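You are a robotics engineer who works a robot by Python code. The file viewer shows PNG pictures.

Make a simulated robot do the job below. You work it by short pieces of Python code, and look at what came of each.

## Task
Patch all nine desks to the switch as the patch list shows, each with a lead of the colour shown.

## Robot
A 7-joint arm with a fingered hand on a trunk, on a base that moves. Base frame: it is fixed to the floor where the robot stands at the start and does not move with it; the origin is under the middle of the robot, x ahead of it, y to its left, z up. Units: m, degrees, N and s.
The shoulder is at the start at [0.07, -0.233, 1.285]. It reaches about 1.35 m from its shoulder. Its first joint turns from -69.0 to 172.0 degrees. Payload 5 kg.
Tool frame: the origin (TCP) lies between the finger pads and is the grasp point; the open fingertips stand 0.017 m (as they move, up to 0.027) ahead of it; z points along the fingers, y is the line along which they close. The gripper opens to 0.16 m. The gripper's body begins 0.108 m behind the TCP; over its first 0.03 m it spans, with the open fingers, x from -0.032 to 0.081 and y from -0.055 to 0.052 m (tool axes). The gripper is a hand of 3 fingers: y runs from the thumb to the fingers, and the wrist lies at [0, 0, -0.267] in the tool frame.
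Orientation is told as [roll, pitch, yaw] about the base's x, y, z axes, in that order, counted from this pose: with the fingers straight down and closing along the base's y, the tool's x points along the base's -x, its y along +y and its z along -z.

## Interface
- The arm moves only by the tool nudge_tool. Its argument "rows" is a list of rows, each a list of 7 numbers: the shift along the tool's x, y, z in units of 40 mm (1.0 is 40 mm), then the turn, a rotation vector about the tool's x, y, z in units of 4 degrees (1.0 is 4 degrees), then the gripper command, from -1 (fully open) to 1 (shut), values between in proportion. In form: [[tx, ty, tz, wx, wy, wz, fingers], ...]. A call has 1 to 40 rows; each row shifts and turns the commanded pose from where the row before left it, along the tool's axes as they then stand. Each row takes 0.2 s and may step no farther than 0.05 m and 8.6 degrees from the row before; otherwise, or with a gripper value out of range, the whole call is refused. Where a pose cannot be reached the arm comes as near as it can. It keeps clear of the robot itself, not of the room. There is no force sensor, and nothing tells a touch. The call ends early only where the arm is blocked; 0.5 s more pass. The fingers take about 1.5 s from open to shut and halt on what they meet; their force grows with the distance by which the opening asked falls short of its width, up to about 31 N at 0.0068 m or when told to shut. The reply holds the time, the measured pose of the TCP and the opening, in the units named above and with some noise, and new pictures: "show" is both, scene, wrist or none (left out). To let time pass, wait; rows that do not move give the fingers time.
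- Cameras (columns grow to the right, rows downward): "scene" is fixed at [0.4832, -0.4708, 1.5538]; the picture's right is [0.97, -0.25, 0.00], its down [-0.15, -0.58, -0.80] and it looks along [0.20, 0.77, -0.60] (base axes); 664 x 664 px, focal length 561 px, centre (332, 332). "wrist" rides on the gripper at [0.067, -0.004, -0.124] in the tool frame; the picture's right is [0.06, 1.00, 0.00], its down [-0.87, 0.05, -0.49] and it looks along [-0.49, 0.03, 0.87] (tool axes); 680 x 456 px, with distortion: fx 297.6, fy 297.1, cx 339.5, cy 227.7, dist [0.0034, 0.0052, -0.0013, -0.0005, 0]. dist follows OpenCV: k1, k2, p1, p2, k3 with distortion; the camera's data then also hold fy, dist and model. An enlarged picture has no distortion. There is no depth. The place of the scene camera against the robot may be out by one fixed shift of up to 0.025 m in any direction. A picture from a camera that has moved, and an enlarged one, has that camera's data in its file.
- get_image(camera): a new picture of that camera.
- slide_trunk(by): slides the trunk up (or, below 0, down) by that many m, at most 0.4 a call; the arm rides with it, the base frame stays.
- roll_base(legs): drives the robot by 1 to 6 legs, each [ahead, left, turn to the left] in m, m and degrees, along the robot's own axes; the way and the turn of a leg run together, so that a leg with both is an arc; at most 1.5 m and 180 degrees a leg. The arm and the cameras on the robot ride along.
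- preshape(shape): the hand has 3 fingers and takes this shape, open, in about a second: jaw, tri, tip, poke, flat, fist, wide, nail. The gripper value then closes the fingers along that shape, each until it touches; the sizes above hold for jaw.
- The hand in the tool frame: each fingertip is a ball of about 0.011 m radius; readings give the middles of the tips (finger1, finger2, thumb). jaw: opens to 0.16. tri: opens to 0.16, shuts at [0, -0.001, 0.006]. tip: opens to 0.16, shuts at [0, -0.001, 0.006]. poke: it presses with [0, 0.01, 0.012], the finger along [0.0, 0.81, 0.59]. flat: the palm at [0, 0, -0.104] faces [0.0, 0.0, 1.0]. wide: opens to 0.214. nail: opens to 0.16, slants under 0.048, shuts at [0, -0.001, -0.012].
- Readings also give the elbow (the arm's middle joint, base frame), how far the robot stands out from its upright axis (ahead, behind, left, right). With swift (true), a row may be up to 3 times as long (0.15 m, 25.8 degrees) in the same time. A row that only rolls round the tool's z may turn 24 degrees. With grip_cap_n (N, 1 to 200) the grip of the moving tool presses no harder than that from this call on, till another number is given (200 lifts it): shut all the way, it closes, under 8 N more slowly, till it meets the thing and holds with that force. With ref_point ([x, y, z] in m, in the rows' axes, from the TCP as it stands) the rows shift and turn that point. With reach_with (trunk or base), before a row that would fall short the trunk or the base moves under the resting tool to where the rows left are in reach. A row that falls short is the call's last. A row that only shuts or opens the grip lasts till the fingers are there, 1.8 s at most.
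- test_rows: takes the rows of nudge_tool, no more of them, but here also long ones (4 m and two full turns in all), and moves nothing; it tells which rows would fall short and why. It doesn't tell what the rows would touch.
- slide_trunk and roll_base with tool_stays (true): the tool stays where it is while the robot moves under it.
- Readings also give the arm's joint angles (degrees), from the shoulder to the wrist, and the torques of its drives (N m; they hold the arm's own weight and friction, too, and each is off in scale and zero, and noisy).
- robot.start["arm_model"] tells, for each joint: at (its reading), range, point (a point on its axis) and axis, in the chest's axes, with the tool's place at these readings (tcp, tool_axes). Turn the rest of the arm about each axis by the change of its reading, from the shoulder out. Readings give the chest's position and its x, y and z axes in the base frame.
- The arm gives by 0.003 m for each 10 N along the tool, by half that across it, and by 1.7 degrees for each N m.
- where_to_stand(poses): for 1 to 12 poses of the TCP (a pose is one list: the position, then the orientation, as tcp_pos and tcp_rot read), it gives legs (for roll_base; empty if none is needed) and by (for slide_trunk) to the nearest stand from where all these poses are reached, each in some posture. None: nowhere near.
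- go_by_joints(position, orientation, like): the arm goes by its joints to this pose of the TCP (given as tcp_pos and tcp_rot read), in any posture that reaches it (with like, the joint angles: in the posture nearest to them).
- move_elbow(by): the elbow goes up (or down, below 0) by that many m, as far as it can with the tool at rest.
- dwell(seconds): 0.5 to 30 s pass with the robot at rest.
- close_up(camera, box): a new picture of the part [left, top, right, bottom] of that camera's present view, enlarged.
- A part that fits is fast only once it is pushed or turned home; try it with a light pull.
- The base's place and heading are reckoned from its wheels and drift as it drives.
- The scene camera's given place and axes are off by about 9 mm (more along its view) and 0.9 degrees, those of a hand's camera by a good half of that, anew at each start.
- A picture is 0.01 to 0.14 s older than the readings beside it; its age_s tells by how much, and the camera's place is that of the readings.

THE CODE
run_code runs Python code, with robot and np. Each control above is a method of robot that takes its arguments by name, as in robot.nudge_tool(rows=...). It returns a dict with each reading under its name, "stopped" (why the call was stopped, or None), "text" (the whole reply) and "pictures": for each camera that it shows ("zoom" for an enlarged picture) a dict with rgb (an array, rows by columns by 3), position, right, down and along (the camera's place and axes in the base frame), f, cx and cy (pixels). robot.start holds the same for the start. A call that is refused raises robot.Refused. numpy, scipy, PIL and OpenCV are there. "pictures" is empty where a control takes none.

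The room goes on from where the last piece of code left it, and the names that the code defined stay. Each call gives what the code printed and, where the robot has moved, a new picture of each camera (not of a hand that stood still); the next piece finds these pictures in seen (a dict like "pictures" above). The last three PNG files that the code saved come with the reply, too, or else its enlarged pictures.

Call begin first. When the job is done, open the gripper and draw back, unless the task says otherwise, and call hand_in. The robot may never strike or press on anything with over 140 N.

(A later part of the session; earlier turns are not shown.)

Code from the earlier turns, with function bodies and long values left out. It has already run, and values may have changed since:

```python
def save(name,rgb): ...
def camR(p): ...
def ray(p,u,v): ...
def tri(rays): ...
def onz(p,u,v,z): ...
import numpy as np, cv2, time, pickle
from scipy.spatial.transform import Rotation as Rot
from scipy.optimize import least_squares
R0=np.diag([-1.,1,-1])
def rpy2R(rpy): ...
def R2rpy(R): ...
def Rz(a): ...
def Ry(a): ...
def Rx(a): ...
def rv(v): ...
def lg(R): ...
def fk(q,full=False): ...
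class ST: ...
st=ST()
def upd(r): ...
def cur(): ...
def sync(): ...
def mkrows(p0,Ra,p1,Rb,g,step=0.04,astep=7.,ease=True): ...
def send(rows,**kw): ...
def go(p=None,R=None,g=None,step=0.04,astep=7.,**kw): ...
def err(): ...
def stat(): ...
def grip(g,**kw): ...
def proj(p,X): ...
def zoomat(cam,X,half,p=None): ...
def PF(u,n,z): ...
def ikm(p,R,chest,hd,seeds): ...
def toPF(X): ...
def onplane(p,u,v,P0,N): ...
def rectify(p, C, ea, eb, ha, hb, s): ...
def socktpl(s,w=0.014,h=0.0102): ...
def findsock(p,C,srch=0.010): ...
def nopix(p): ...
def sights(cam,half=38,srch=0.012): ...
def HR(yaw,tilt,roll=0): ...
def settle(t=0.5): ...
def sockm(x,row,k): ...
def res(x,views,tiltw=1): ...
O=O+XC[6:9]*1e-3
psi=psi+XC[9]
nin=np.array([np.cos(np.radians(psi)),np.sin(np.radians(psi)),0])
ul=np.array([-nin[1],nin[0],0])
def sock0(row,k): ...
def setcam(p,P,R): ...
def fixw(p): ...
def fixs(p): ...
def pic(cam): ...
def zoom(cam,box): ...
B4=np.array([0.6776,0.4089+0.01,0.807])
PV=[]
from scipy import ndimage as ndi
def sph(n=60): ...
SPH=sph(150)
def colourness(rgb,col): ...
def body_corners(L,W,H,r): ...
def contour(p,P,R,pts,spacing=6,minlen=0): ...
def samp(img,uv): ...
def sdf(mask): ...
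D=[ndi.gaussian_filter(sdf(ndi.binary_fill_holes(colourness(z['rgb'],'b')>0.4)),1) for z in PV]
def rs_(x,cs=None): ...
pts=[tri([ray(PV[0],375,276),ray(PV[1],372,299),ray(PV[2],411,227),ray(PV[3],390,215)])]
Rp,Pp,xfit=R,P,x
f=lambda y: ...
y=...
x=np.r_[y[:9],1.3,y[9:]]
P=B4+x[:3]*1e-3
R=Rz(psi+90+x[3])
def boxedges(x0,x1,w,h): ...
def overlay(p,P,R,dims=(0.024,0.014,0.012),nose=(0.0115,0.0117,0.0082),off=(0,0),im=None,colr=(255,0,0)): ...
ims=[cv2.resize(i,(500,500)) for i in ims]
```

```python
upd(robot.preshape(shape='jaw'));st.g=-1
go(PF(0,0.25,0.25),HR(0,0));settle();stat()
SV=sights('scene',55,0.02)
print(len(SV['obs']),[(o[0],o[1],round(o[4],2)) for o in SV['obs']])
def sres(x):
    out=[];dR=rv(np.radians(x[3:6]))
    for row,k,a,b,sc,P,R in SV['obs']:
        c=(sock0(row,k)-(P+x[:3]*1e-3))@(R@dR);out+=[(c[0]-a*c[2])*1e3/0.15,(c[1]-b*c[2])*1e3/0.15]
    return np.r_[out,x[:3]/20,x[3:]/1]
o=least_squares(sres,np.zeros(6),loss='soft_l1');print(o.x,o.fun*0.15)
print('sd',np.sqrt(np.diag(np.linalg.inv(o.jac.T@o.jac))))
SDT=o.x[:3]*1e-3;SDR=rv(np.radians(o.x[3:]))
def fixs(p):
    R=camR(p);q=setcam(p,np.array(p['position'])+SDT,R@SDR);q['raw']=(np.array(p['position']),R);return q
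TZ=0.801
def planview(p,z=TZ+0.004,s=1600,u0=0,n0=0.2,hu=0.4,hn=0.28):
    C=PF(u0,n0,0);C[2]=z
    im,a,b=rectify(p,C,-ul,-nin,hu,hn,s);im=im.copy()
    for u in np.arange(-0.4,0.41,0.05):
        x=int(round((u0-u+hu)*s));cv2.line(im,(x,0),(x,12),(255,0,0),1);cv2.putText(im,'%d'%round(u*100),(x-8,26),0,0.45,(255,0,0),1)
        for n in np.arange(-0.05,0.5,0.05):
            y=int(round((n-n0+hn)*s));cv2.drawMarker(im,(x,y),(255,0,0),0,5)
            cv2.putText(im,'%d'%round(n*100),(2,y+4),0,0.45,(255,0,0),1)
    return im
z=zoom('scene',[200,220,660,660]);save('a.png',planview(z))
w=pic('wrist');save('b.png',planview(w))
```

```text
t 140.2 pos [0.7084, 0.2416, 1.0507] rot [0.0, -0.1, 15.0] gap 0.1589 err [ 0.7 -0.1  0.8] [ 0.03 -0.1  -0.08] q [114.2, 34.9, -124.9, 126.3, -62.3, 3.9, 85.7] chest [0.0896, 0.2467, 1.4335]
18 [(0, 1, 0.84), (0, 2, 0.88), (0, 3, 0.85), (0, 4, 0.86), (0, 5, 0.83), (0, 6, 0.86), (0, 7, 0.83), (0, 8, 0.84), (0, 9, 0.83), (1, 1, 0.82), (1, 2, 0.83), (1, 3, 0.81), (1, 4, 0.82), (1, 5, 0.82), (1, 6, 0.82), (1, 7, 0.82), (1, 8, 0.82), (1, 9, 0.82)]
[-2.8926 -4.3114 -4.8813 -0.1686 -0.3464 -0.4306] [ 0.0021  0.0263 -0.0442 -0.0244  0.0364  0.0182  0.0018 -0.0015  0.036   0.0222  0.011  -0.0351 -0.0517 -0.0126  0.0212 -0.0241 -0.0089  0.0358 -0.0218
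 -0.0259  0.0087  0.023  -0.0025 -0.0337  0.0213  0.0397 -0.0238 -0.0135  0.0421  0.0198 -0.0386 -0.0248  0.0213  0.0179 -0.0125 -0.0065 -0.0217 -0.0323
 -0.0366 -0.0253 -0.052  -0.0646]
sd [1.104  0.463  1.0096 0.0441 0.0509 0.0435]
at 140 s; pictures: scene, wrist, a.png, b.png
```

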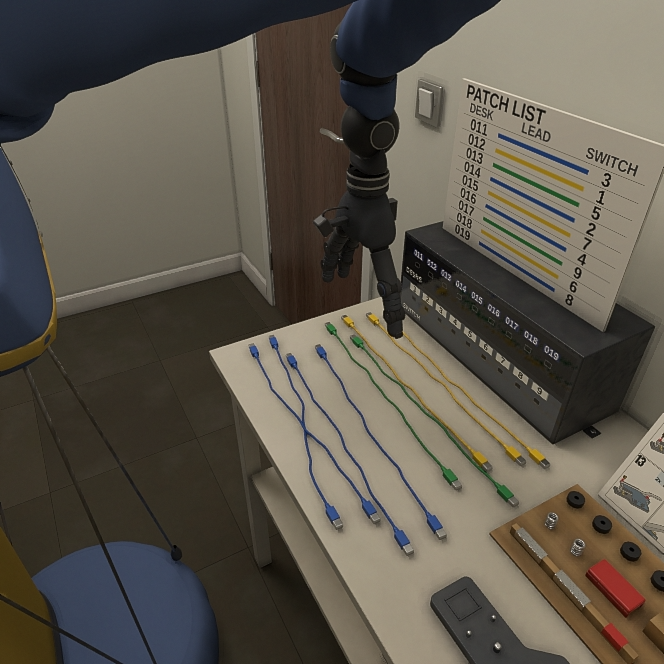

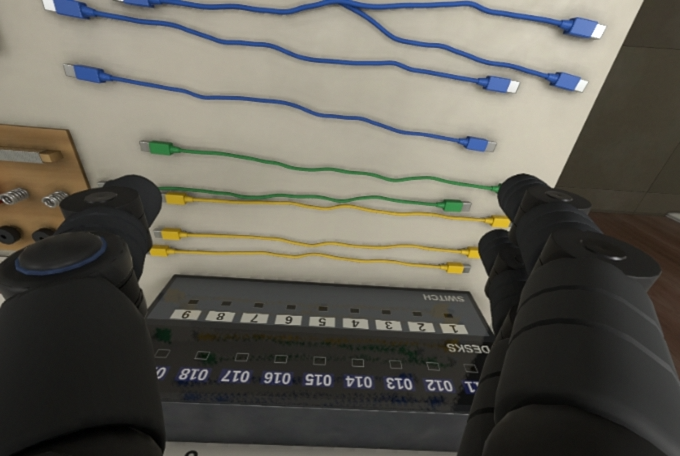

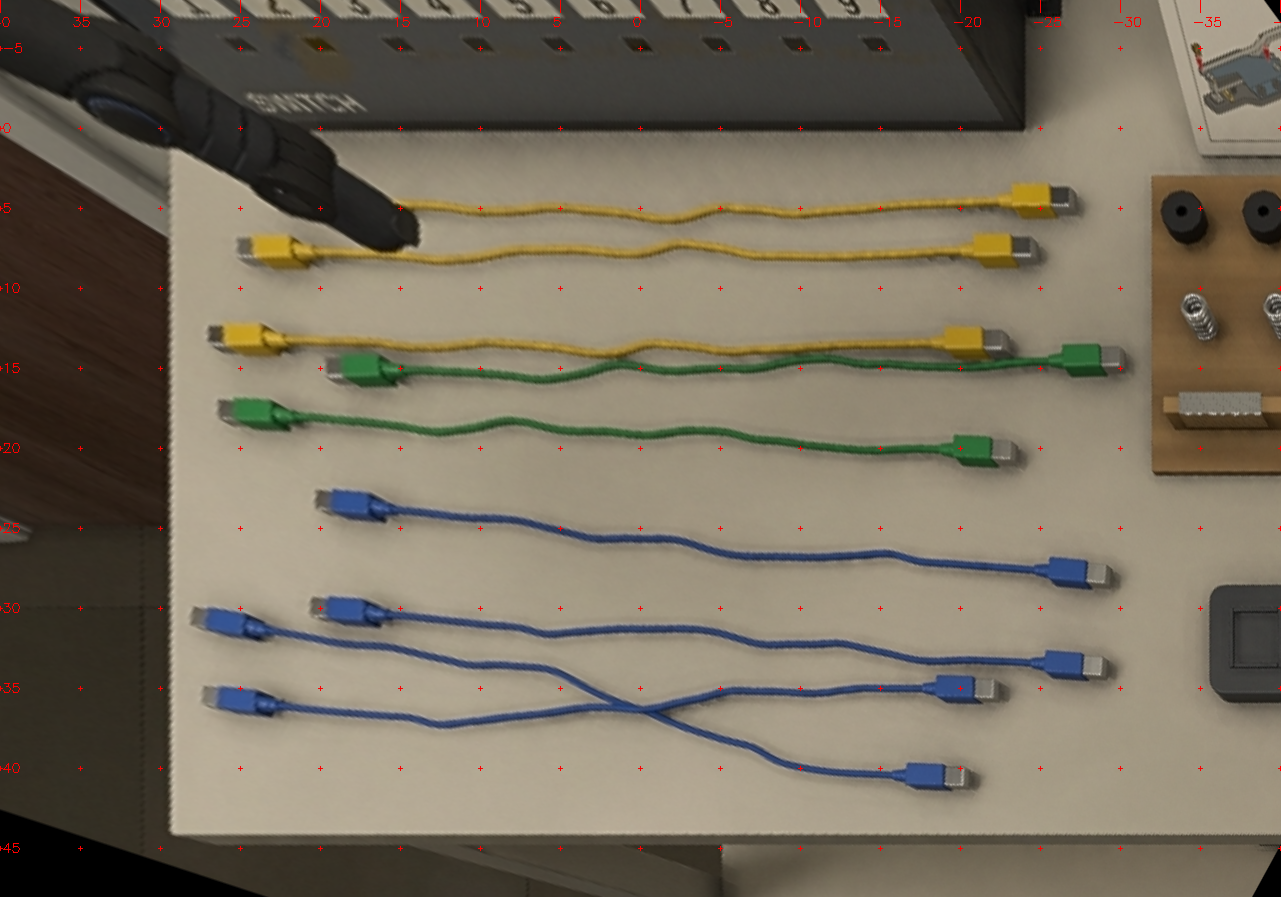

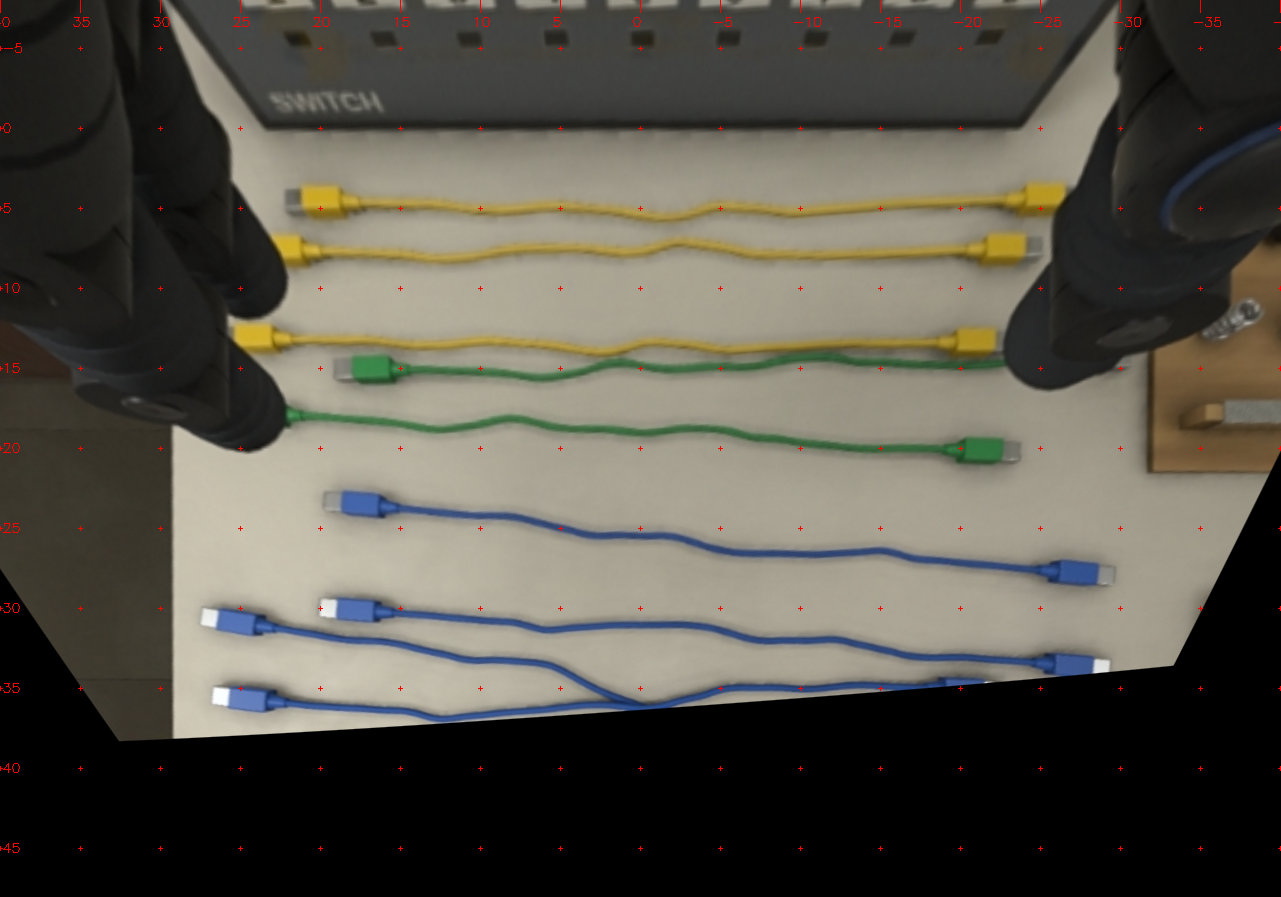

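```python
PL=dict(L=0.0236,W=0.0135,H=0.0116,r=0.0013)
def bodypts():
    C=body_corners(PL['L'],PL['W'],PL['H'],PL['r']);return (C[:,None]+PL['r']*SPH[None]).reshape(-1,3)
BP=bodypts()
_a=np.linspace(0,2*np.pi,24,endpoint=False)
BOOT=np.r_[np.c_[np.full(24,-0.0236),0.0044*np.cos(_a),0.0044*np.sin(_a)],np.c_[np.full(24,-0.0336),0.0029*np.cos(_a),0.0029*np.sin(_a)]]
def hullmask(p,P,R,pts,dil=0):
    m=np.zeros(p['rgb'].shape[:2],np.uint8);uv=proj(p,P+pts@R.T)
    cv2.fillConvexPoly(m,cv2.convexHull(np.round(uv).astype(np.int32)),1)
    return cv2.dilate(m,np.ones((2*dil+1,2*dil+1),np.uint8)) if dil else m
def edges(p,P,R,col,rng,cimg):
    # silhouette matches for body and boot
    sc=p['f']/((P-p['position'])@p['along'])*1e-3
    res=[]
    for pts,oth in((BP,BOOT),(BOOT,BP)):
        q,n=contour(p,P,R,pts,spacing=max(3,0.6*sc),minlen=1.5*sc if pts is BOOT else 0.8*sc)
        if len(q)==0: continue
        uv=proj(p,P+q@R.T);m=hullmask(p,P,R,oth,max(1,int(0.4*sc)))
        ok=(samp(m.astype(np.float32),uv)<0.5)&(uv>2).all(1)&(uv[:,0]<m.shape[1]-3)&(uv[:,1]<m.shape[0]-3)
        t=np.arange(-int(rng*sc)-2,int(rng*sc)+3,0.5);pr=samp(cimg,uv[:,None]+t[None,:,None]*n[:,None])
        for i in np.where(ok)[0]:
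            c=np.where((pr[i,:-1]>=0.42)&(pr[i,1:]<0.42))[0]
            if len(c)==0: continue
            j=c[np.argmin(np.abs(t[c]))];tt=t[j]+0.5*(pr[i,j]-0.42)/(pr[i,j]-pr[i,j+1])
            res.append((q[i],n[i],uv[i]+tt*n[i],sc))
    return res
def fitplug(views,P,R,col,free=(0,1,2,3,4,5),prior=None,rngs=(4,3,2,1,0.6,0.6),occ=None):
    cs=[cv2.GaussianBlur(colourness(p['rgb'],col),(0,0),0.8) for p in views];free=list(free);P0,Rs=P.copy(),R.copy()
    for rng in rngs:
        E=[]
        for k,(p,c) in enumerate(zip(views,cs)):
            e=edges(p,P,R,col,rng,c)
            if occ is not None and occ[k] is not None: e=[a for a in e if samp(occ[k].astype(np.float32),a[2][None])[0]<0.5]
            E.append([np.array(a) for a in zip(*e)] if len(e) else None)
        def pose(y):
            x=np.zeros(6);x[free]=y;return P+x[:3]*1e-3,rv(np.radians(x[3:]))@R
        def f(y):
            Pn,Rn=pose(y);out=[]
            for p,e in zip(views,E):
                if e is not None: out.append(((proj(p,Pn+e[0]@Rn.T)-e[2])*e[1]).sum(1)/e[3])
            pw=np.array(prior if prior is not None else [100]*6,float)
            out.append(np.r_[(Pn-P0)*1e3,np.degrees(lg(Rn@Rs.T))]/pw*0.3)
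            return np.concatenate(out)
        o=least_squares(f,np.zeros(len(free)),loss='cauchy',f_scale=max(0.1,rng*0.2));P,R=pose(o.x)
    r=o.fun[:-6];info=dict(n=[0 if e is None else len(e[0]) for e in E],inl=int((np.abs(r)<0.25).sum()),med=float(np.median(np.abs(r))) if len(r) else 9)
    return P,R,info
def ov(p,P,R,im=None,colr=(255,0,0)): return overlay(p,P,R,(PL['L'],PL['W'],PL['H']),im=im,colr=colr)
def tipsW(r=None):
    r=r or st.r;return np.array(r['tcp_pos'])+np.array(r['fingertips'])@rpy2R(r['tcp_rot']).T
def ovtips(p,im,T=None):
    T=tipsW() if T is None else T
    for X,rad in zip(T,(0.010,0.010,0.0113)):
        u=proj(p,X)[0];rr=rad*p['f']/((X-p['position'])@p['along']);cv2.circle(im,(int(u[0]*16),int(u[1]*16)),int(rr*16),(0,255,255),1,cv2.LINE_AA,4)
    return im
def yawof(R): return (np.degrees(np.arctan2(R[1,0],R[0,0]))-psi+180)%360-180
def ypr(R): 
    e=Rot.from_matrix(Rz(-psi)@R).as_euler('ZYX',degrees=True);return e
def g4(gap): return 1-gap/0.08
P=PF(0.187,0.237,0.0058);R=Rz(psi+84.6)
zs=zoomat('scene',P,55);P1,R1,inf=fitplug([zs],P,R,'b',free=(0,1,5));print(toPF(P1),ypr(R1),inf)
def graspT(P,R,s=0.026,delta=14,tilt=3,h=0.0115):
    y=yawof(R);Rh=Rz(psi+y)@Ry(-tilt)@Rz(delta)@R0;a=Rz(psi+y)[:,0]
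    c=P-s*a;c[2]=O[2]+h   # ball centre height
    return c-Rh@np.array([0,-0.0005,0.006]),Rh
p,Rh=graspT(P1,R1,h=0.035)
go(p+[0,0,0.05],Rh,g=g4(0.032));go(p,Rh,step=0.02);settle();stat()
zw=zoomat('wrist',P1-R1[:,0]*0.02,70);zs2=zoomat('scene',P1,55)
P2,R2,inf=fitplug([zw],P1,R1,'b',free=(0,1,5));print(toPF(P2),ypr(R2),inf)
P3,R3,inf=fitplug([zw],P2,R2,'b');print(toPF(P3),ypr(R3),inf)
save('a.png',ovtips(zw,ov(zw,P2,R2)));save('b.png',np.hstack([ov(zs,P1,R1),ovtips(zs2,ov(zs2,P1,R1))]))
```

```text
[0.1859 0.2348 0.0058] [83.4441  0.      0.    ] {'n': [54], 'inl': 42, 'med': 0.12052325155937209}
t 145.2 pos [0.6763, 0.4, 0.8431] rot [-0.5, -3.1, 112.7] gap 0.0316 err [-1.1  1.1  2.2] [0.09 0.28 0.17] q [93.6, 16.9, -126.4, 110.3, -52.3, -8.5, -9.1] chest [0.0906, 0.2485, 1.4374]
[0.1849 0.2355 0.0058] [84.7774  0.      0.    ] {'n': [121], 'inl': 116, 'med': 0.03707084586617879}
[0.1845 0.2355 0.0062] [84.8755  1.25    1.0517] {'n': [120], 'inl': 116, 'med': 0.021900677416037913}
at 145 s; pictures: scene, wrist, a.png, b.png
```

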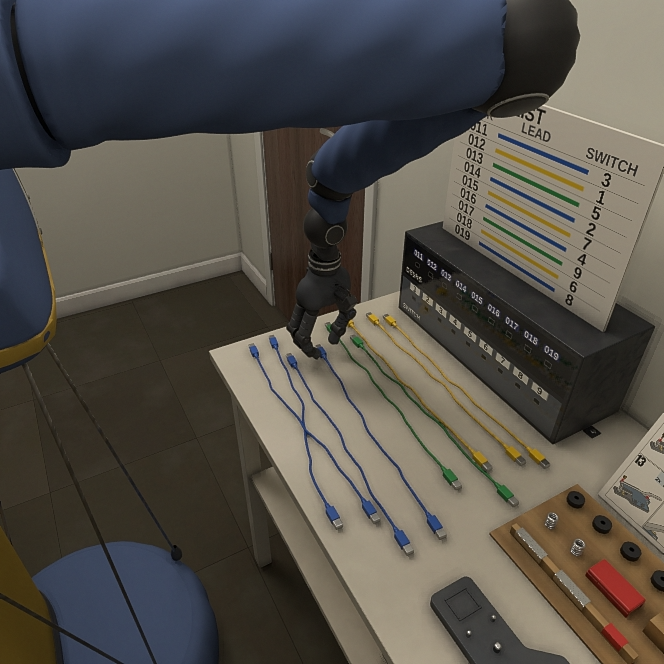

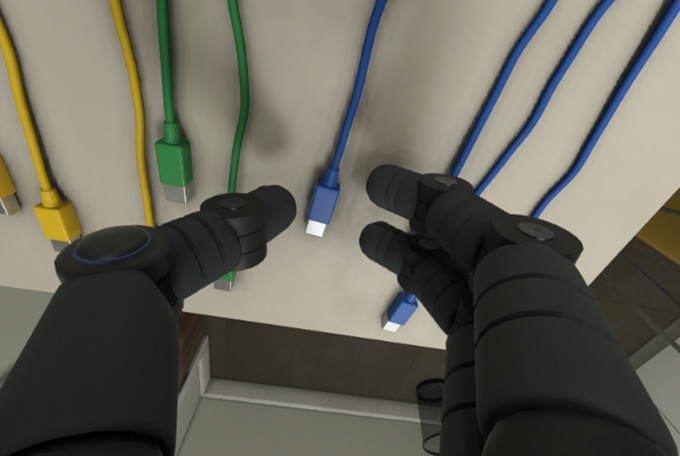

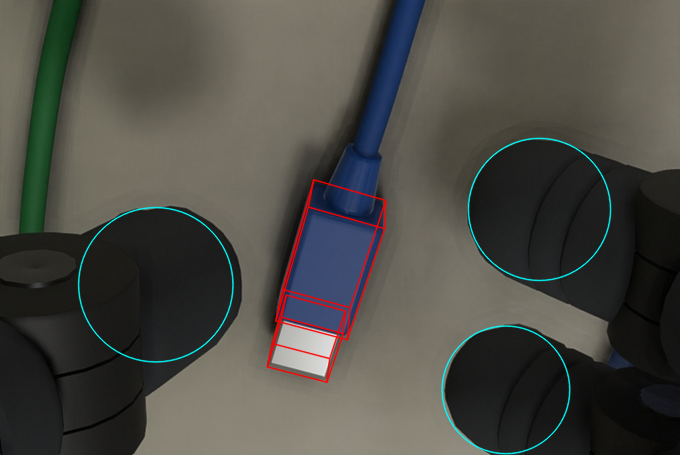

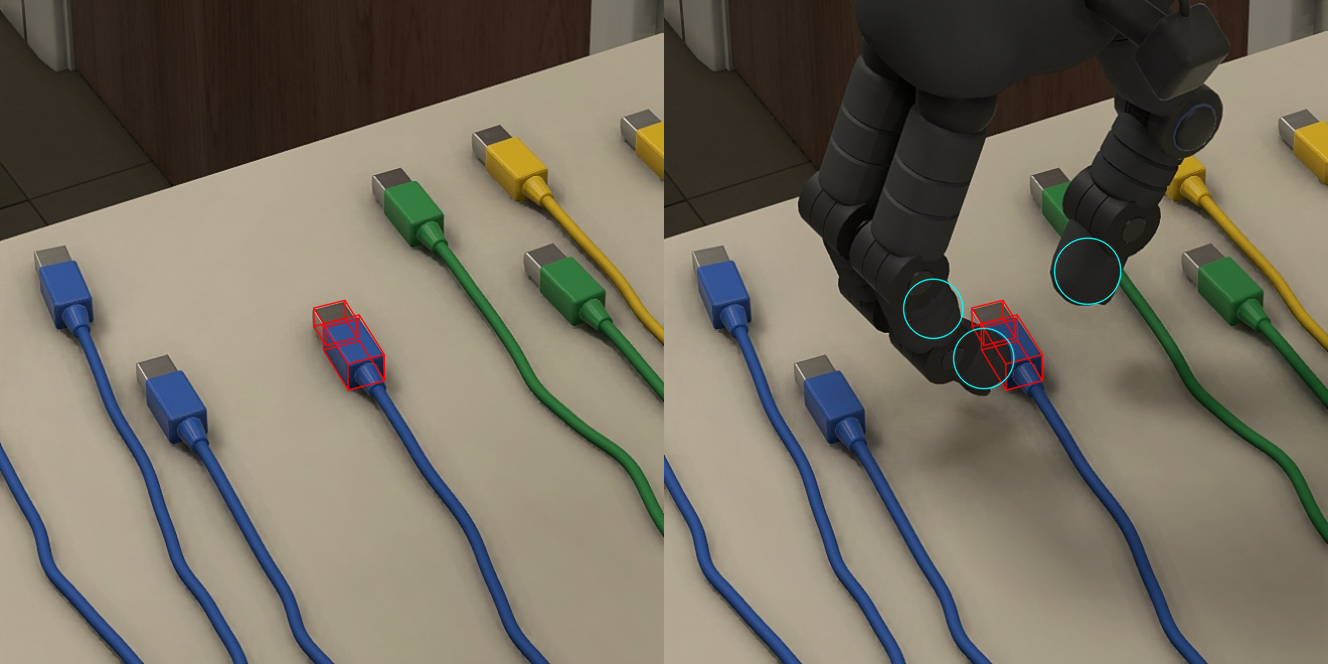

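```python
_w=pic('wrist');_p,_R=cur();MT=_R.T@(_w['position']-_p);MR=_R.T@camR(_w)
def toolof(w):
    R=camR(w)@MR.T;return w['position']-R@MT,R
def intool(w,P,R):
    p,Rt=toolof(w);return Rt.T@(P-p),Rt.T@R
def gofine(p,R,n=2,tol=0.0004,atol=0.3,**kw):
    for i in range(n+1):
        pm,Rm=cur();d=p-pm;w=lg(R@Rm.T)
        if i and np.linalg.norm(d)<tol and np.degrees(np.linalg.norm(w))<atol: break
        go(st.cp+d,rv(w)@st.cR,**kw)
    return (cur()[0]-p)*1e3
PB,RB=P2,R2
for h in [0.020,0.016,0.015,0.014,0.013,0.012,0.011,0.010]:
    p,Rh=graspT(PB,RB,h=h)
    if h>0.0155: print(gofine(p,Rh,g=g4(0.027),step=0.01))
    else: go(st.cp-[0,0,0.001])
    settle()
    zw=zoomat('wrist',PB-RB[:,0]*0.012,40);Pm,Rm,inf=fitplug([zw],PB,RB,'b',prior=[9,9,9,.3,.3,9])
    print(h,'err',((cur()[0]-p)*1e3).round(1),'plug',(toPF(Pm)*1e3).round(1),inf['inl'],'tips z',((tipsW()[:,2]-O[2])*1e3).round(1),st.r['joint torques'])
save('a.png',ovtips(zw,ov(zw,Pm,Rm)));zs=zoomat('scene',PB,55);save('b.png',zs['rgb'])
```

```text
[ 0.5706 -0.6101  0.8229]
0.02 err [ 0.5 -0.6  0.9] plug [183.3 238.3   7.5] 115 tips z [18.4 21.1 22.2] [74.36, 0.77, 15.27, 3.7, 0.25, 0.09, 0.07]
[-0.4294 -1.1101 -1.8771]
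0.016 err [-0.5 -0.9 -1.8] plug [184.9 236.9   6.7] 116 tips z [11.6 14.3 15.6] [74.48, 0.74, 15.05, 3.4, 0.27, 0.07, 0.02]
0.015 err [-0.4 -0.9 -0.7] plug [184.9 236.9   6.7] 116 tips z [11.7 14.4 15.8] [74.14, 0.3, 15.23, 3.08, 0.24, 0.11, 0.09]
0.014 err [-0.5 -0.9 -1.4] plug [183.7 236.5   7.1] 116 tips z [11.2 12.6 14. ] [72.34, 1.17, 14.19, 2.95, -0.03, -0.09, 0.04]
0.013 err [-1.  -1.1 -0.5] plug [184.4 237.    7.3] 117 tips z [11.8 12.5 13.9] [71.18, 0.08, 14.09, 3.38, 0.17, 0.21, 0.06]
0.012 err [-0.3 -0.8  0.8] plug [184.4 237.1   7.4] 116 tips z [12.  12.9 14.2] [69.58, 0.5, 12.68, 2.54, -0.5, 0.12, 0.11]
0.011 err [-0.1 -0.8  2. ] plug [184.3 236.1   7.5] 115 tips z [12.4 13.1 14.3] [67.24, 0.02, 13.3, 3.05, 1.11, 0.08, 0.16]
0.01 err [-0.  -0.9  3.4] plug [184.3 236.1   7.5] 115 tips z [12.8 13.5 14.6] [65.53, -0.1, 11.85, 1.85, 0.51, -0.16, 0.06]
at 156 s; pictures: scene, wrist, a.png, b.png
```

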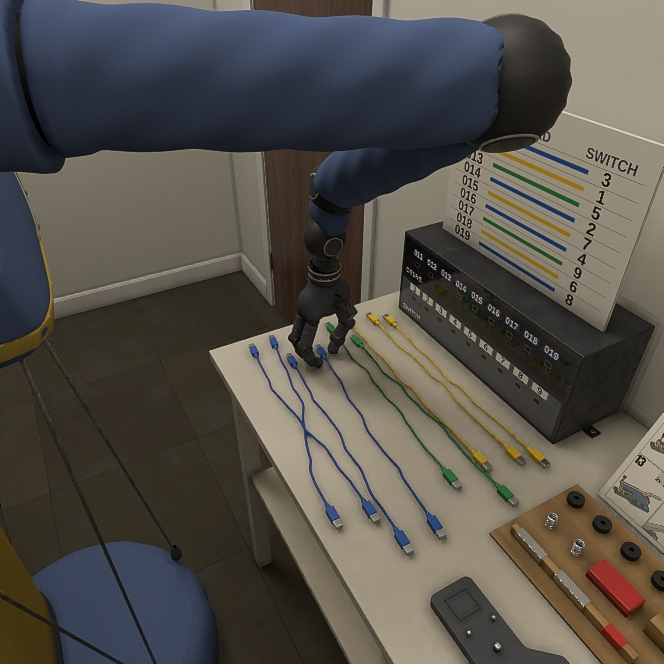

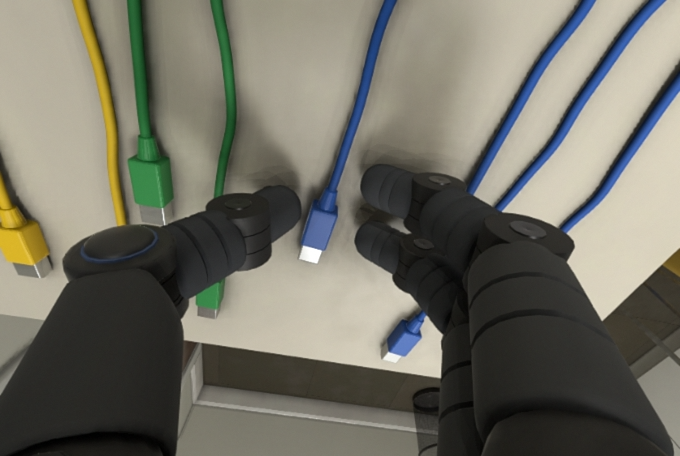

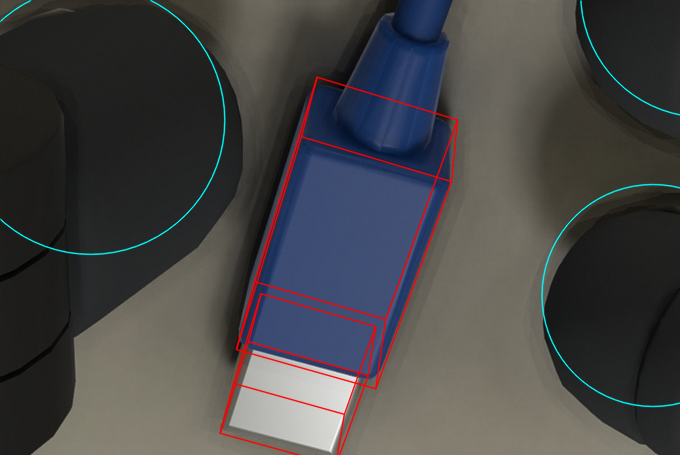

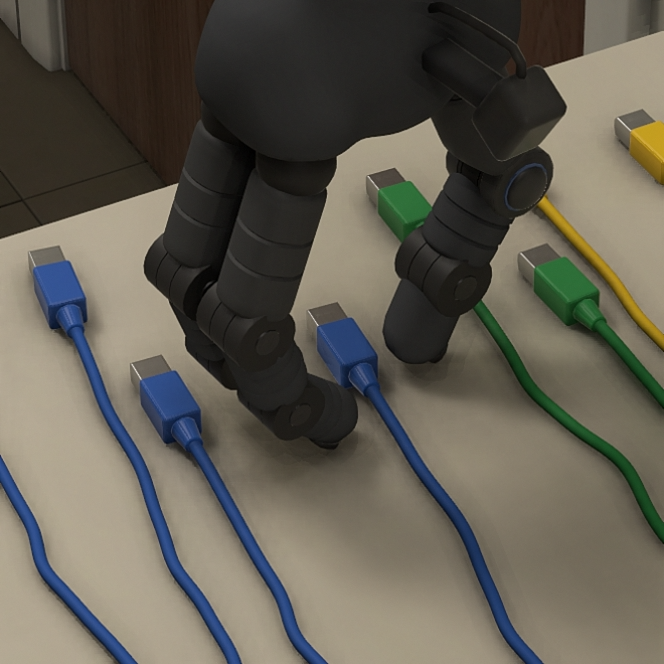

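```python
def look(P,R,col,half=48,prior=None,**kw):
    zw=zoomat('wrist',P-R[:,0]*0.010,half);Pm,Rm,inf=fitplug([zw],P,R,col,prior=prior,**kw);return zw,Pm,Rm,inf
def showtool(zw,P,R):
    pt,Rt=intool(zw,P,R);e=Rot.from_matrix(R0@Rt).as_euler('ZYX',degrees=True);return (pt*1e3).round(1),e.round(1)
go(st.cp+[0,0,0.0025]);settle();print(st.r['joint torques'])
ims=[];Pm,Rm=PB,RB
for gp in [0.016,0.012,0.009]:
    grip(g4(gp),grip_cap_n=15);settle()
    zw,Pm,Rm,inf=look(Pm,Rm,'b');print(gp,st.r['finger_gap'],st.r['fingertips'],showtool(zw,Pm,Rm),toPF(Pm),ypr(Rm),inf);ims.append(ov(zw,Pm,Rm))
Pt,Rt=intool(zw,Pm,Rm)
go(st.cp+[0,0,0.02],step=0.005);settle()
p,R=cur();zw,Pm,Rm,inf=look(p+R@Pt,R@Rt,'b');print(st.r['finger_gap'],st.r['fingertips'],showtool(zw,Pm,Rm),toPF(Pm),ypr(Rm),inf);ims.append(ov(zw,Pm,Rm))
save('a.png',np.vstack([np.hstack(ims[:2]),np.hstack(ims[2:])]));zs=zoomat('scene',PB,55);save('b.png',zs['rgb'])
```

```text
[65.67, 0.02, 12.74, 3.37, 0.95, 0.14, 0.15]
0.016 0.0111 [[0.0151, 0.0137, 0.0052], [-0.016, 0.0159, 0.0067], [0.0002, -0.0176, 0.004]] (array([-25.4, -10.7,  15.9]), array([-12.8,   3.2,  -0.6])) [0.1848 0.2355 0.0057] [85.7926 -0.0055 -0.7815] {'n': [7], 'inl': 7, 'med': 0.016609736552483056}
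0.012 0.013 [[0.0146, 0.0151, 0.0048], [-0.015, 0.017, 0.0061], [0.0, -0.0186, 0.0044]] (array([-25.9,  -1.7,  13.6]), array([-6.9,  4.9, -0.1])) [0.1839 0.2439 0.0077] [91.6352  1.7612 -0.561 ] {'n': [119], 'inl': 112, 'med': 0.02991506951493119}
0.009 0.0088 [[0.0155, 0.0118, 0.0047], [-0.0148, 0.0146, 0.0057], [0.0002, -0.0141, 0.0047]] (array([-25.9,  -3.9,  13.3]), array([-13.5,   2.8,  -5. ])) [0.1843 0.242  0.008 ] [85.0893 -0.4905 -5.0896] {'n': [80], 'inl': 67, 'med': 0.028648974834827562}
0.0071 [[0.016, 0.014, 0.0056], [-0.0156, 0.0146, 0.007], [0.0, -0.0158, 0.0043]] (array([-26.2,  -4.7,  14.9]), array([-13.3,   4.7,  -3.2])) [0.1854 0.2395 0.0254] [85.2934  1.5311 -3.4066] {'n': [100], 'inl': 89, 'med': 0.02141354856846775}
at 164 s; pictures: scene, wrist, a.png, b.png
```

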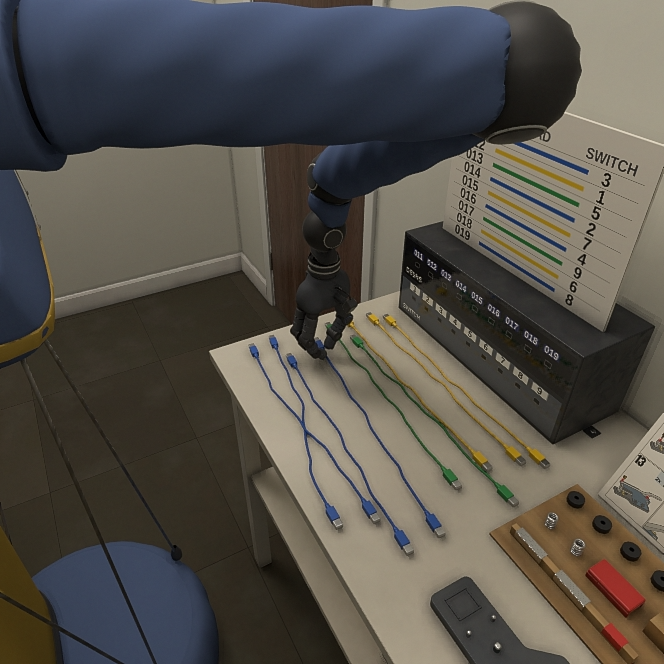

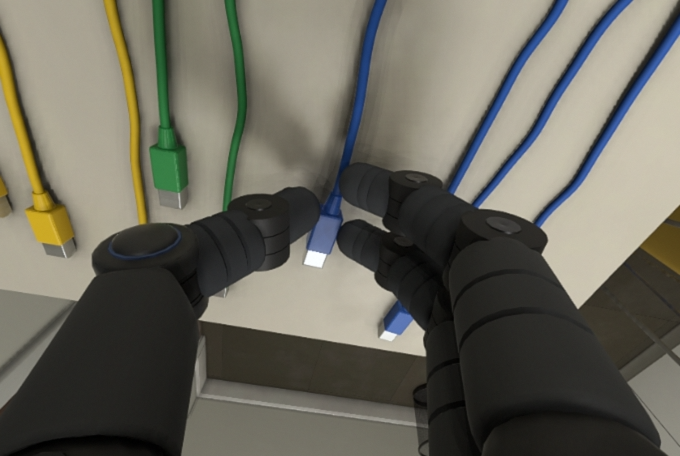

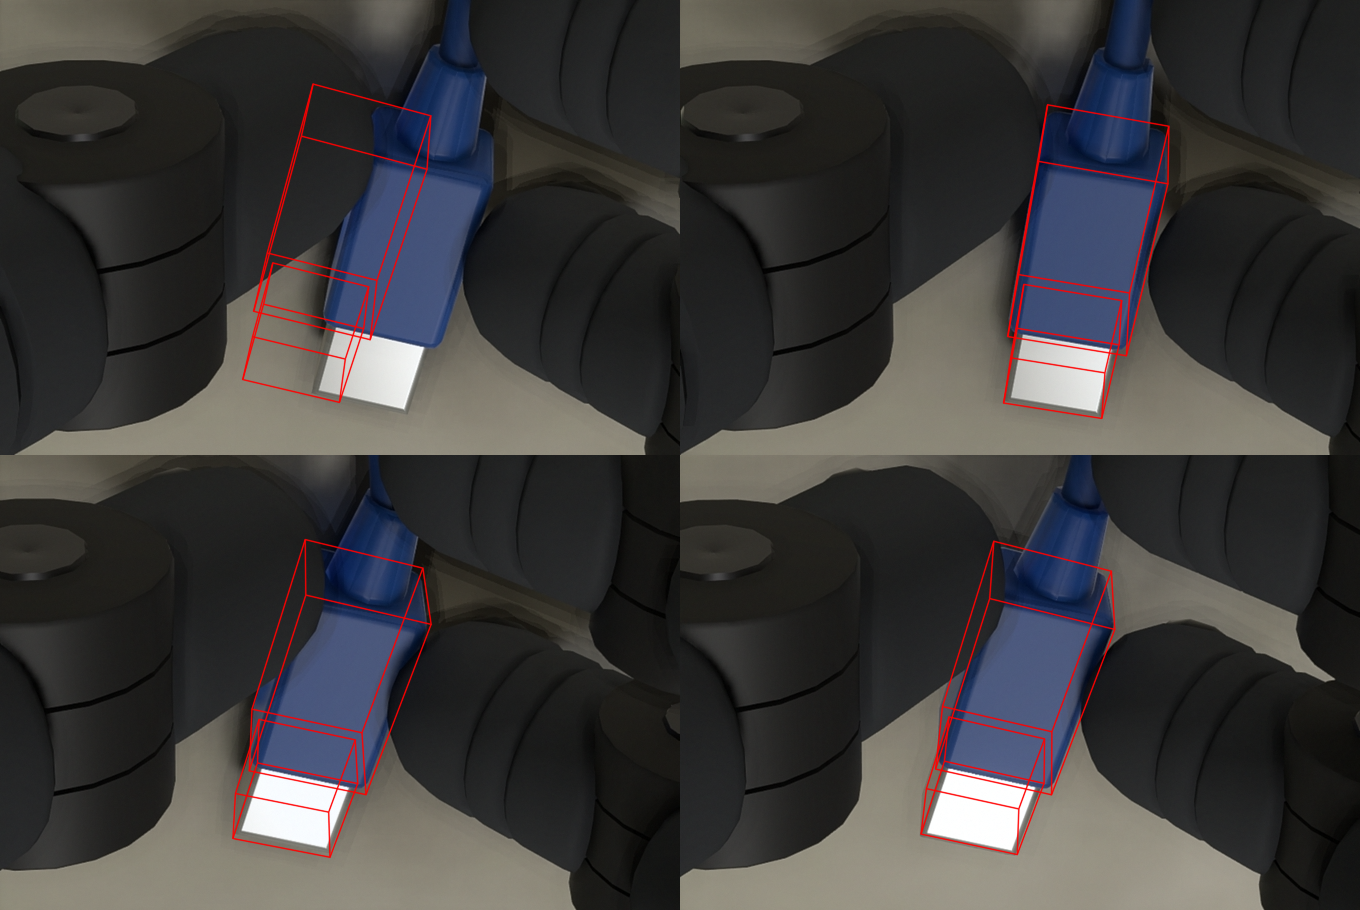

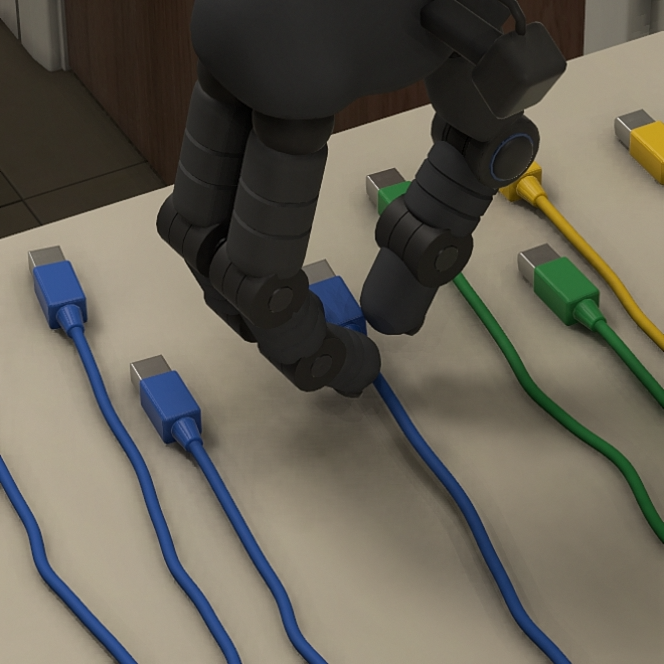

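```python
Pt,Rt=intool(zw,Pm,Rm)
def handfor(P,R,Pt_=None,Rt_=None):
    a=Pt if Pt_ is None else Pt_;b=Rt if Rt_ is None else Rt_
    Rh=R@b.T;return P-Rh@a,Rh
def inhand(col,**kw):
    global Pt,Rt
    p,R=cur();zw,Pm,Rm,inf=look(p+R@Pt,R@Rt,col,**kw);Pt,Rt=intool(zw,Pm,Rm)
    print('inhand',st.r['finger_gap'],*showtool(zw,Pm,Rm),'PF',(toPF(Pm)*1e3).round(1),ypr(Rm).round(1),inf);return zw,Pm,Rm
go(*handfor(PF(0.12,0.22,0.06),Rz(psi+85)),step=0.015);settle();zw,Pm,Rm=inhand('b');ims=[ov(zw,Pm,Rm)]
go(*handfor(PF(0.08,0.16,0.06),Rz(psi)),step=0.015,astep=5);settle();zw,Pm,Rm=inhand('b');ims.append(ov(zw,Pm,Rm))
settle(10);zw,Pm,Rm=inhand('b');ims.append(ov(zw,Pm,Rm))
save('a.png',np.hstack(ims[1:]));zs=zoomat('scene',Pm,55);save('b.png',ov(zs,Pm,Rm));save('c.png',zoom('scene',[200,220,600,620])['rgb'])
```

```text
Python died in this piece (out of memory, or a crash in a library). The names are as they were before it; the robot is as its last call left it.
at 166 s; pictures: scene, wrist, 354_zoom.png
```

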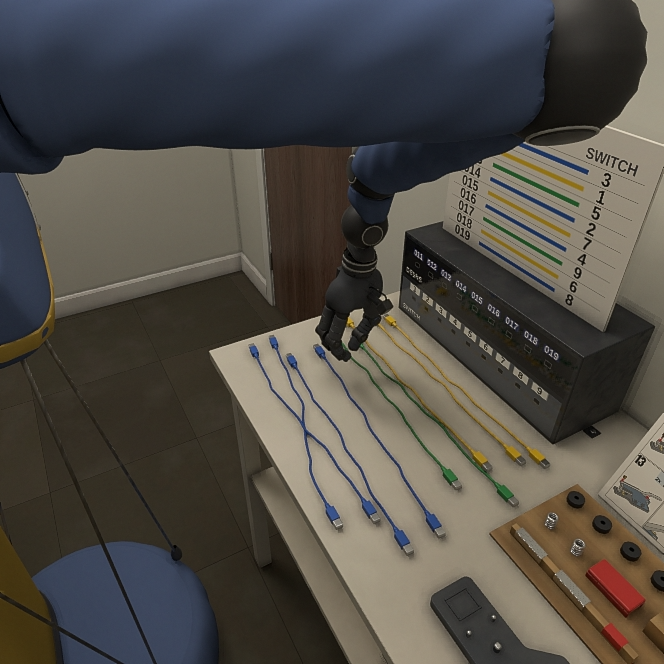

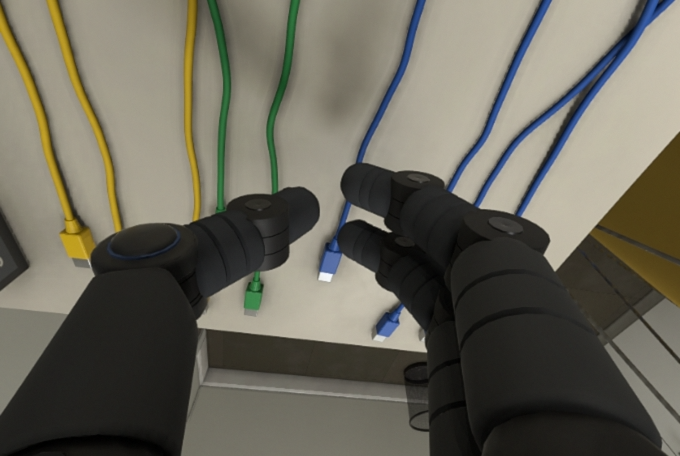

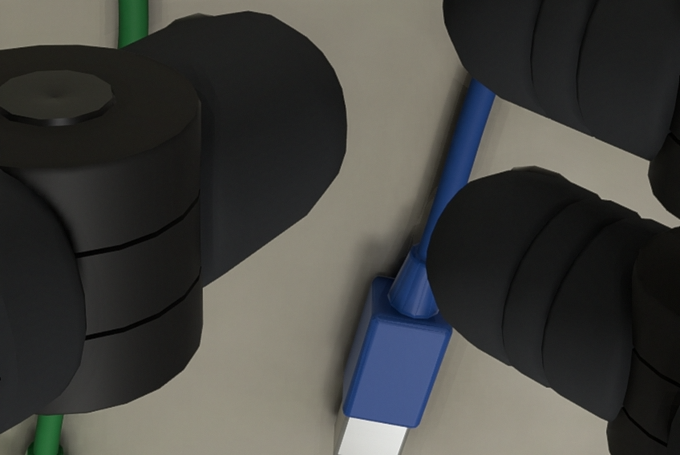

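```python
settle();sync();st.g=g4(0.009)
_fit0=fitplug
def fitplug(views,P,R,col,free=(0,1,2,3,4,5),prior=None,rngs=(6,4,3,2,1,0.6,0.6),occ=None):
    cs=[cv2.GaussianBlur(colourness(p['rgb'],col),(0,0),0.8) for p in views];free=list(free);P0,Rs=P.copy(),R.copy()
    pw=np.array(prior if prior is not None else [10,10,10,15,15,15],float);r=np.array([])
    for rng in rngs:
        E=[]
        for k,(p,c) in enumerate(zip(views,cs)):
            e=edges(p,P,R,col,rng,c)
            if occ is not None and occ[k] is not None: e=[a for a in e if samp(occ[k].astype(np.float32),a[2][None])[0]<0.5]
            E.append([np.array(a) for a in zip(*e)] if len(e) else None)
        if sum(len(e[0]) for e in E if e is not None)<10: return P0,Rs,dict(n=[0],inl=0,med=9)
        def pose(y):
            x=np.zeros(6);x[free]=y;return P+x[:3]*1e-3,rv(np.radians(x[3:]))@R
        fs=max(0.1,rng*0.2)
        def f(y):
            Pn,Rn=pose(y);out=[]
            for p,e in zip(views,E):
                if e is not None:
                    d=((proj(p,Pn+e[0]@Rn.T)-e[2])*e[1]).sum(1)/e[3];out.append(np.sign(d)*fs*np.sqrt(np.log1p((d/fs)**2)))
            out.append(np.r_[(Pn-P0)*1e3,np.degrees(lg(Rn@Rs.T))]/pw*(0.3+rng*0.5))
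            return np.concatenate(out)
        o=least_squares(f,np.zeros(len(free)),bounds=(-12,12),x_scale=1.0,diff_step=None);P,R=pose(o.x)
        if np.linalg.norm(P-P0)>0.025: return P0,Rs,dict(n=[0],inl=0,med=9)
    r=o.fun[:-6];info=dict(n=[0 if e is None else len(e[0]) for e in E],inl=int((np.abs(r)<0.14).sum()),med=round(float(np.median(np.abs(r))),3))
    return P,R,info
def handfor(P,R,Pt_=None,Rt_=None):
    a=Pt if Pt_ is None else Pt_;b=Rt if Rt_ is None else Rt_
    Rh=R@b.T;return P-Rh@a,Rh
def inhand(col,**kw):
    global Pt,Rt
    p,R=cur();zw,Pm,Rm,inf=look(p+R@Pt,R@Rt,col,**kw)
    if inf['inl']>30: Pt,Rt=intool(zw,Pm,Rm)
    print('inhand',st.r['finger_gap'],*showtool(zw,Pm,Rm),'PF',(toPF(Pm)*1e3).round(1),ypr(Rm).round(1),inf);return zw,Pm,Rm,inf
PINCH=np.array([-0.0075,-0.001,0.0055])
def graspT(P,R,s=0.0185,delta=14,tilt=0,h=0.0115,roll=0):
    y=yawof(R);Rh=Rz(psi+y)@Ry(-tilt)@Rx(roll)@Rz(delta)@R0;a=Rz(psi+y)[:,0]
    c=P-s*a;c[2]=O[2]+h
    return c-Rh@PINCH,Rh
grip(g4(0.028))
zs=zoomat('scene',PB,55);P1,R1,inf=fitplug([zs],PB,RB,'b',free=(0,1,5));print(toPF(P1),ypr(R1),inf)
p,Rh=graspT(P1,R1,h=0.03);go(p,Rh,step=0.02);settle()
zw,P2,R2,inf=look(P1,R1,'b',free=(0,1,5));print(toPF(P2),ypr(R2),inf)
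p,Rh=graspT(P2,R2,h=0.016);go(p,Rh,step=0.007);settle();stat()
zw,P3,R3,inf=look(P2,R2,'b',prior=[9,9,9,.3,.3,9]);print(toPF(P3),ypr(R3),inf,showtool(zw,P3,R3),st.r['joint torques'])
save('a.png',ovtips(zw,ov(zw,P3,R3)))
```

```text
[0.1889 0.237  0.0058] [86.6544  0.      0.    ] {'n': [40], 'inl': 32, 'med': 0.056}
[0.1864 0.2388 0.0058] [87.5486  0.      0.    ] {'n': [121], 'inl': 114, 'med': 0.052}
t 170.5 pos [0.6757, 0.3984, 0.8232] rot [0.2, 0.0, 116.7] gap 0.0276 err [-0.8 -0.9  1.8] [-0.09  0.18  0.07] q [89.1, 16.1, -123.3, 107.3, -58.0, -10.3, -13.8] chest [0.0894, 0.2481, 1.4432]
[0.1876 0.2389 0.0047] [87.3691 -0.0058  0.0289] {'n': [121], 'inl': 109, 'med': 0.051} (array([-27.2,  -8.5,  19.1]), array([-14.2,   0.1,  -0.3])) [74.87, 0.82, 15.45, 2.99, -0.03, 0.17, 0.05]
at 171 s; pictures: scene, wrist, a.png
```

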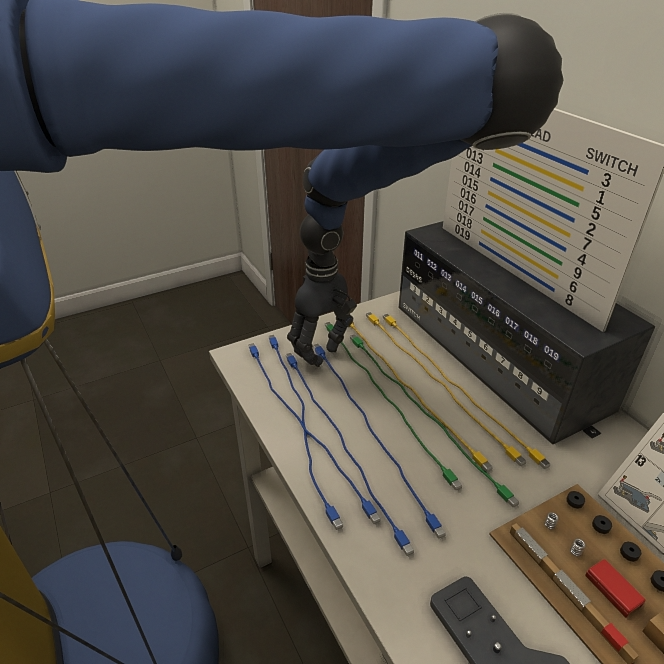

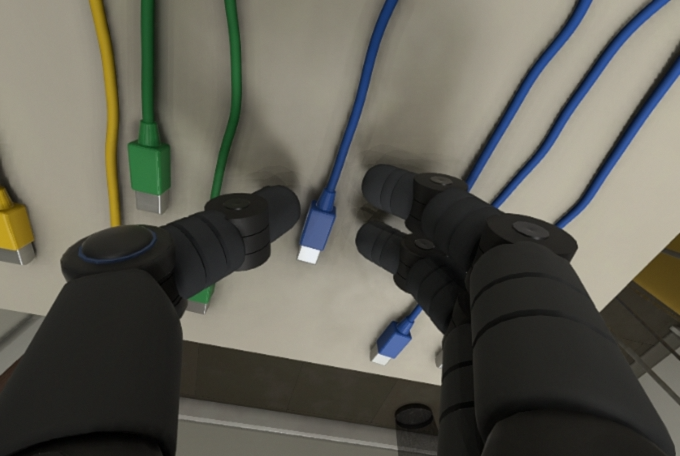

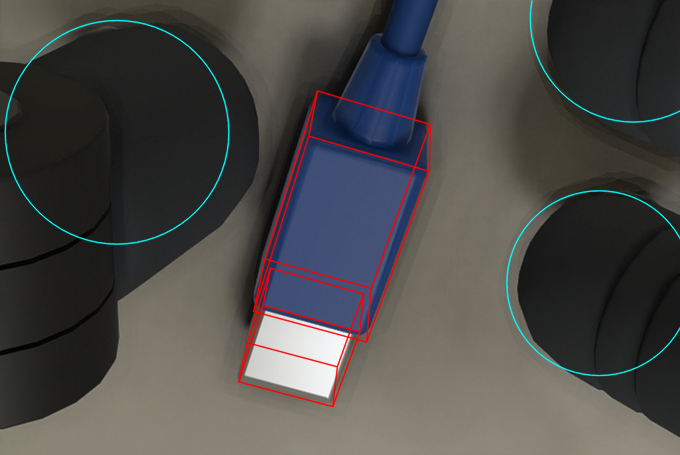

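```python
PINCH=np.array([-0.0075,0.0,0.0055])
def tq(): return np.array(st.r['joint torques'])
def jac():
    q=np.array(st.r['joint angles']);p,R,pts,axs=fk(q,True);C=np.array(st.r['chest axes']).T
    return C@np.cross(axs,p-pts).T
def fext(t0):
    J=jac();return np.linalg.lstsq(J.T[:4],-(tq()-t0)[:4],rcond=None)[0]
p,Rh=graspT(P3,R3,h=0.016);d=p-cur()[0];d[2]=0;go(st.cp+d);settle();t0=tq()
for i in range(10):
    go(st.cp-[0,0,0.001]);F=fext(t0);print(i,F.round(1),(tq()-t0).round(1)[:4],((tipsW()[:,2]-O[2])*1e3).round(1))
    if (tq()-t0)[0]<-3.5: break
zw,P3,R3,inf=look(P2,R2,'b',prior=[9,9,9,.3,.3,9]);print(toPF(P3),ypr(R3),inf,showtool(zw,P3,R3));Pt,Rt=intool(zw,P3,R3);ims=[ov(zw,P3,R3)]
grip(g4(0.012),grip_cap_n=25);settle();print(st.r['fingertips'],(tq()-t0).round(1)[:4]);zw,Pm,Rm,inf=inhand('b');ims.append(ov(zw,Pm,Rm))
go(st.cp-[0,0,0.002]);print((tq()-t0).round(1)[:4])
grip(g4(0.005));settle();print(st.r['fingertips'],(tq()-t0).round(1)[:4]);zw,Pm,Rm,inf=inhand('b');ims.append(ov(zw,Pm,Rm))
go(st.cp+[0,0,0.012],step=0.004);settle();print(st.r['fingertips']);zw,Pm,Rm,inf=inhand('b')
for i in range(2):
    settle(4);print(st.r['fingertips']);zw,Pm,Rm,inf=inhand('b')
ims.append(ov(zw,Pm,Rm))
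save('a.png',np.vstack([np.hstack(ims[:2]),np.hstack(ims[2:])]));zs=zoomat('scene',PB,55);save('b.png',zs['rgb'])
```

```text
0 [-0.4  0.3 -0.4] [ 0.4  0.3 -0.  -0.2] [16.2 15.4 16.4]
1 [-0.2 -1.   1.3] [-0.5 -0.4  0.1 -0.2] [17.6 16.8 17.8]
2 [-0.4  0.9 -1.3] [ 0.8  0.5 -0.1 -0.1] [15.  14.2 15.2]
3 [-0.3  0.9 -1.1] [ 0.7  0.5 -0.1 -0.1] [12.9 12.1 13.1]
4 [0.3 0.6 0.7] [-0.7  0.2 -0.7  0.2] [13.7 12.9 13.9]
5 [-0.5 -2.3  5.4] [-2.3 -0.9 -0.6 -0.8] [13.5 13.2 14.3]
6 [-0.7 -1.5  9. ] [-4.7  0.5 -1.7 -1.1] [13.3 13.  13.6]
[0.1886 0.24   0.0035] [87.3908 -0.0072  0.0284] {'n': [121], 'inl': 99, 'med': 0.04} (array([-27.8,  -5.6,  16.2]), array([-14.4,   0. ,  -0.2]))
[[0.015, 0.01, 0.003], [-0.0145, 0.015, 0.005], [0.0004, -0.0122, 0.0022]] [-1.4  0.1 -1.1 -0.1]
inhand 0.0136 [-27.2  -4.1  12.5] [-14.3   2.2  -4.9] PF [189.3 240.1   7.6] [87.3  2.1 -4.5] {'n': [65], 'inl': 43, 'med': 0.083}
[-6.7  0.4 -2.8 -1.1]
[[0.0147, 0.0076, 0.0041], [-0.0146, 0.0139, 0.0055], [0.0005, -0.0127, 0.0029]] [-7.2 -0.1 -2.2 -0.5]
inhand 0.0081 [-28.8  -4.2  13.8] [-16.3  -0.6   2.8] PF [190.3 240.9   4.6] [85.3 -0.8  3.3] {'n': [62], 'inl': 51, 'med': 0.062}
[[0.0156, 0.0088, 0.0051], [-0.015, 0.0152, 0.0064], [-0.0004, -0.0131, 0.0044]]
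inhand 0.0056 [-26.9  -4.2  12.6] [-15.4  -1.7  -6.5] PF [187.6 240.   15.9] [86.3 -1.8 -6.2] {'n': [68], 'inl': 49, 'med': 0.046}
[[0.015, 0.0116, 0.0056], [-0.0151, 0.0147, 0.0074], [0.0002, -0.0152, 0.006]]
inhand 0.0031 [-26.2  -5.5  12.9] [-17.5  -3.1   5.1] PF [187.3 238.6  15.5] [84.2 -3.3  5.4] {'n': [91], 'inl': 74, 'med': 0.024}
[[0.015, 0.0116, 0.0056], [-0.0151, 0.0147, 0.0074], [-0.0003, -0.0152, 0.0066]]
inhand 0.003 [-26.   -5.6  12.9] [-18.1  -2.9   5.7] PF [187.1 238.5  15.6] [83.6 -3.   6. ] {'n': [91], 'inl': 74, 'med': 0.028}
at 189 s; pictures: scene, wrist, a.png, b.png
```

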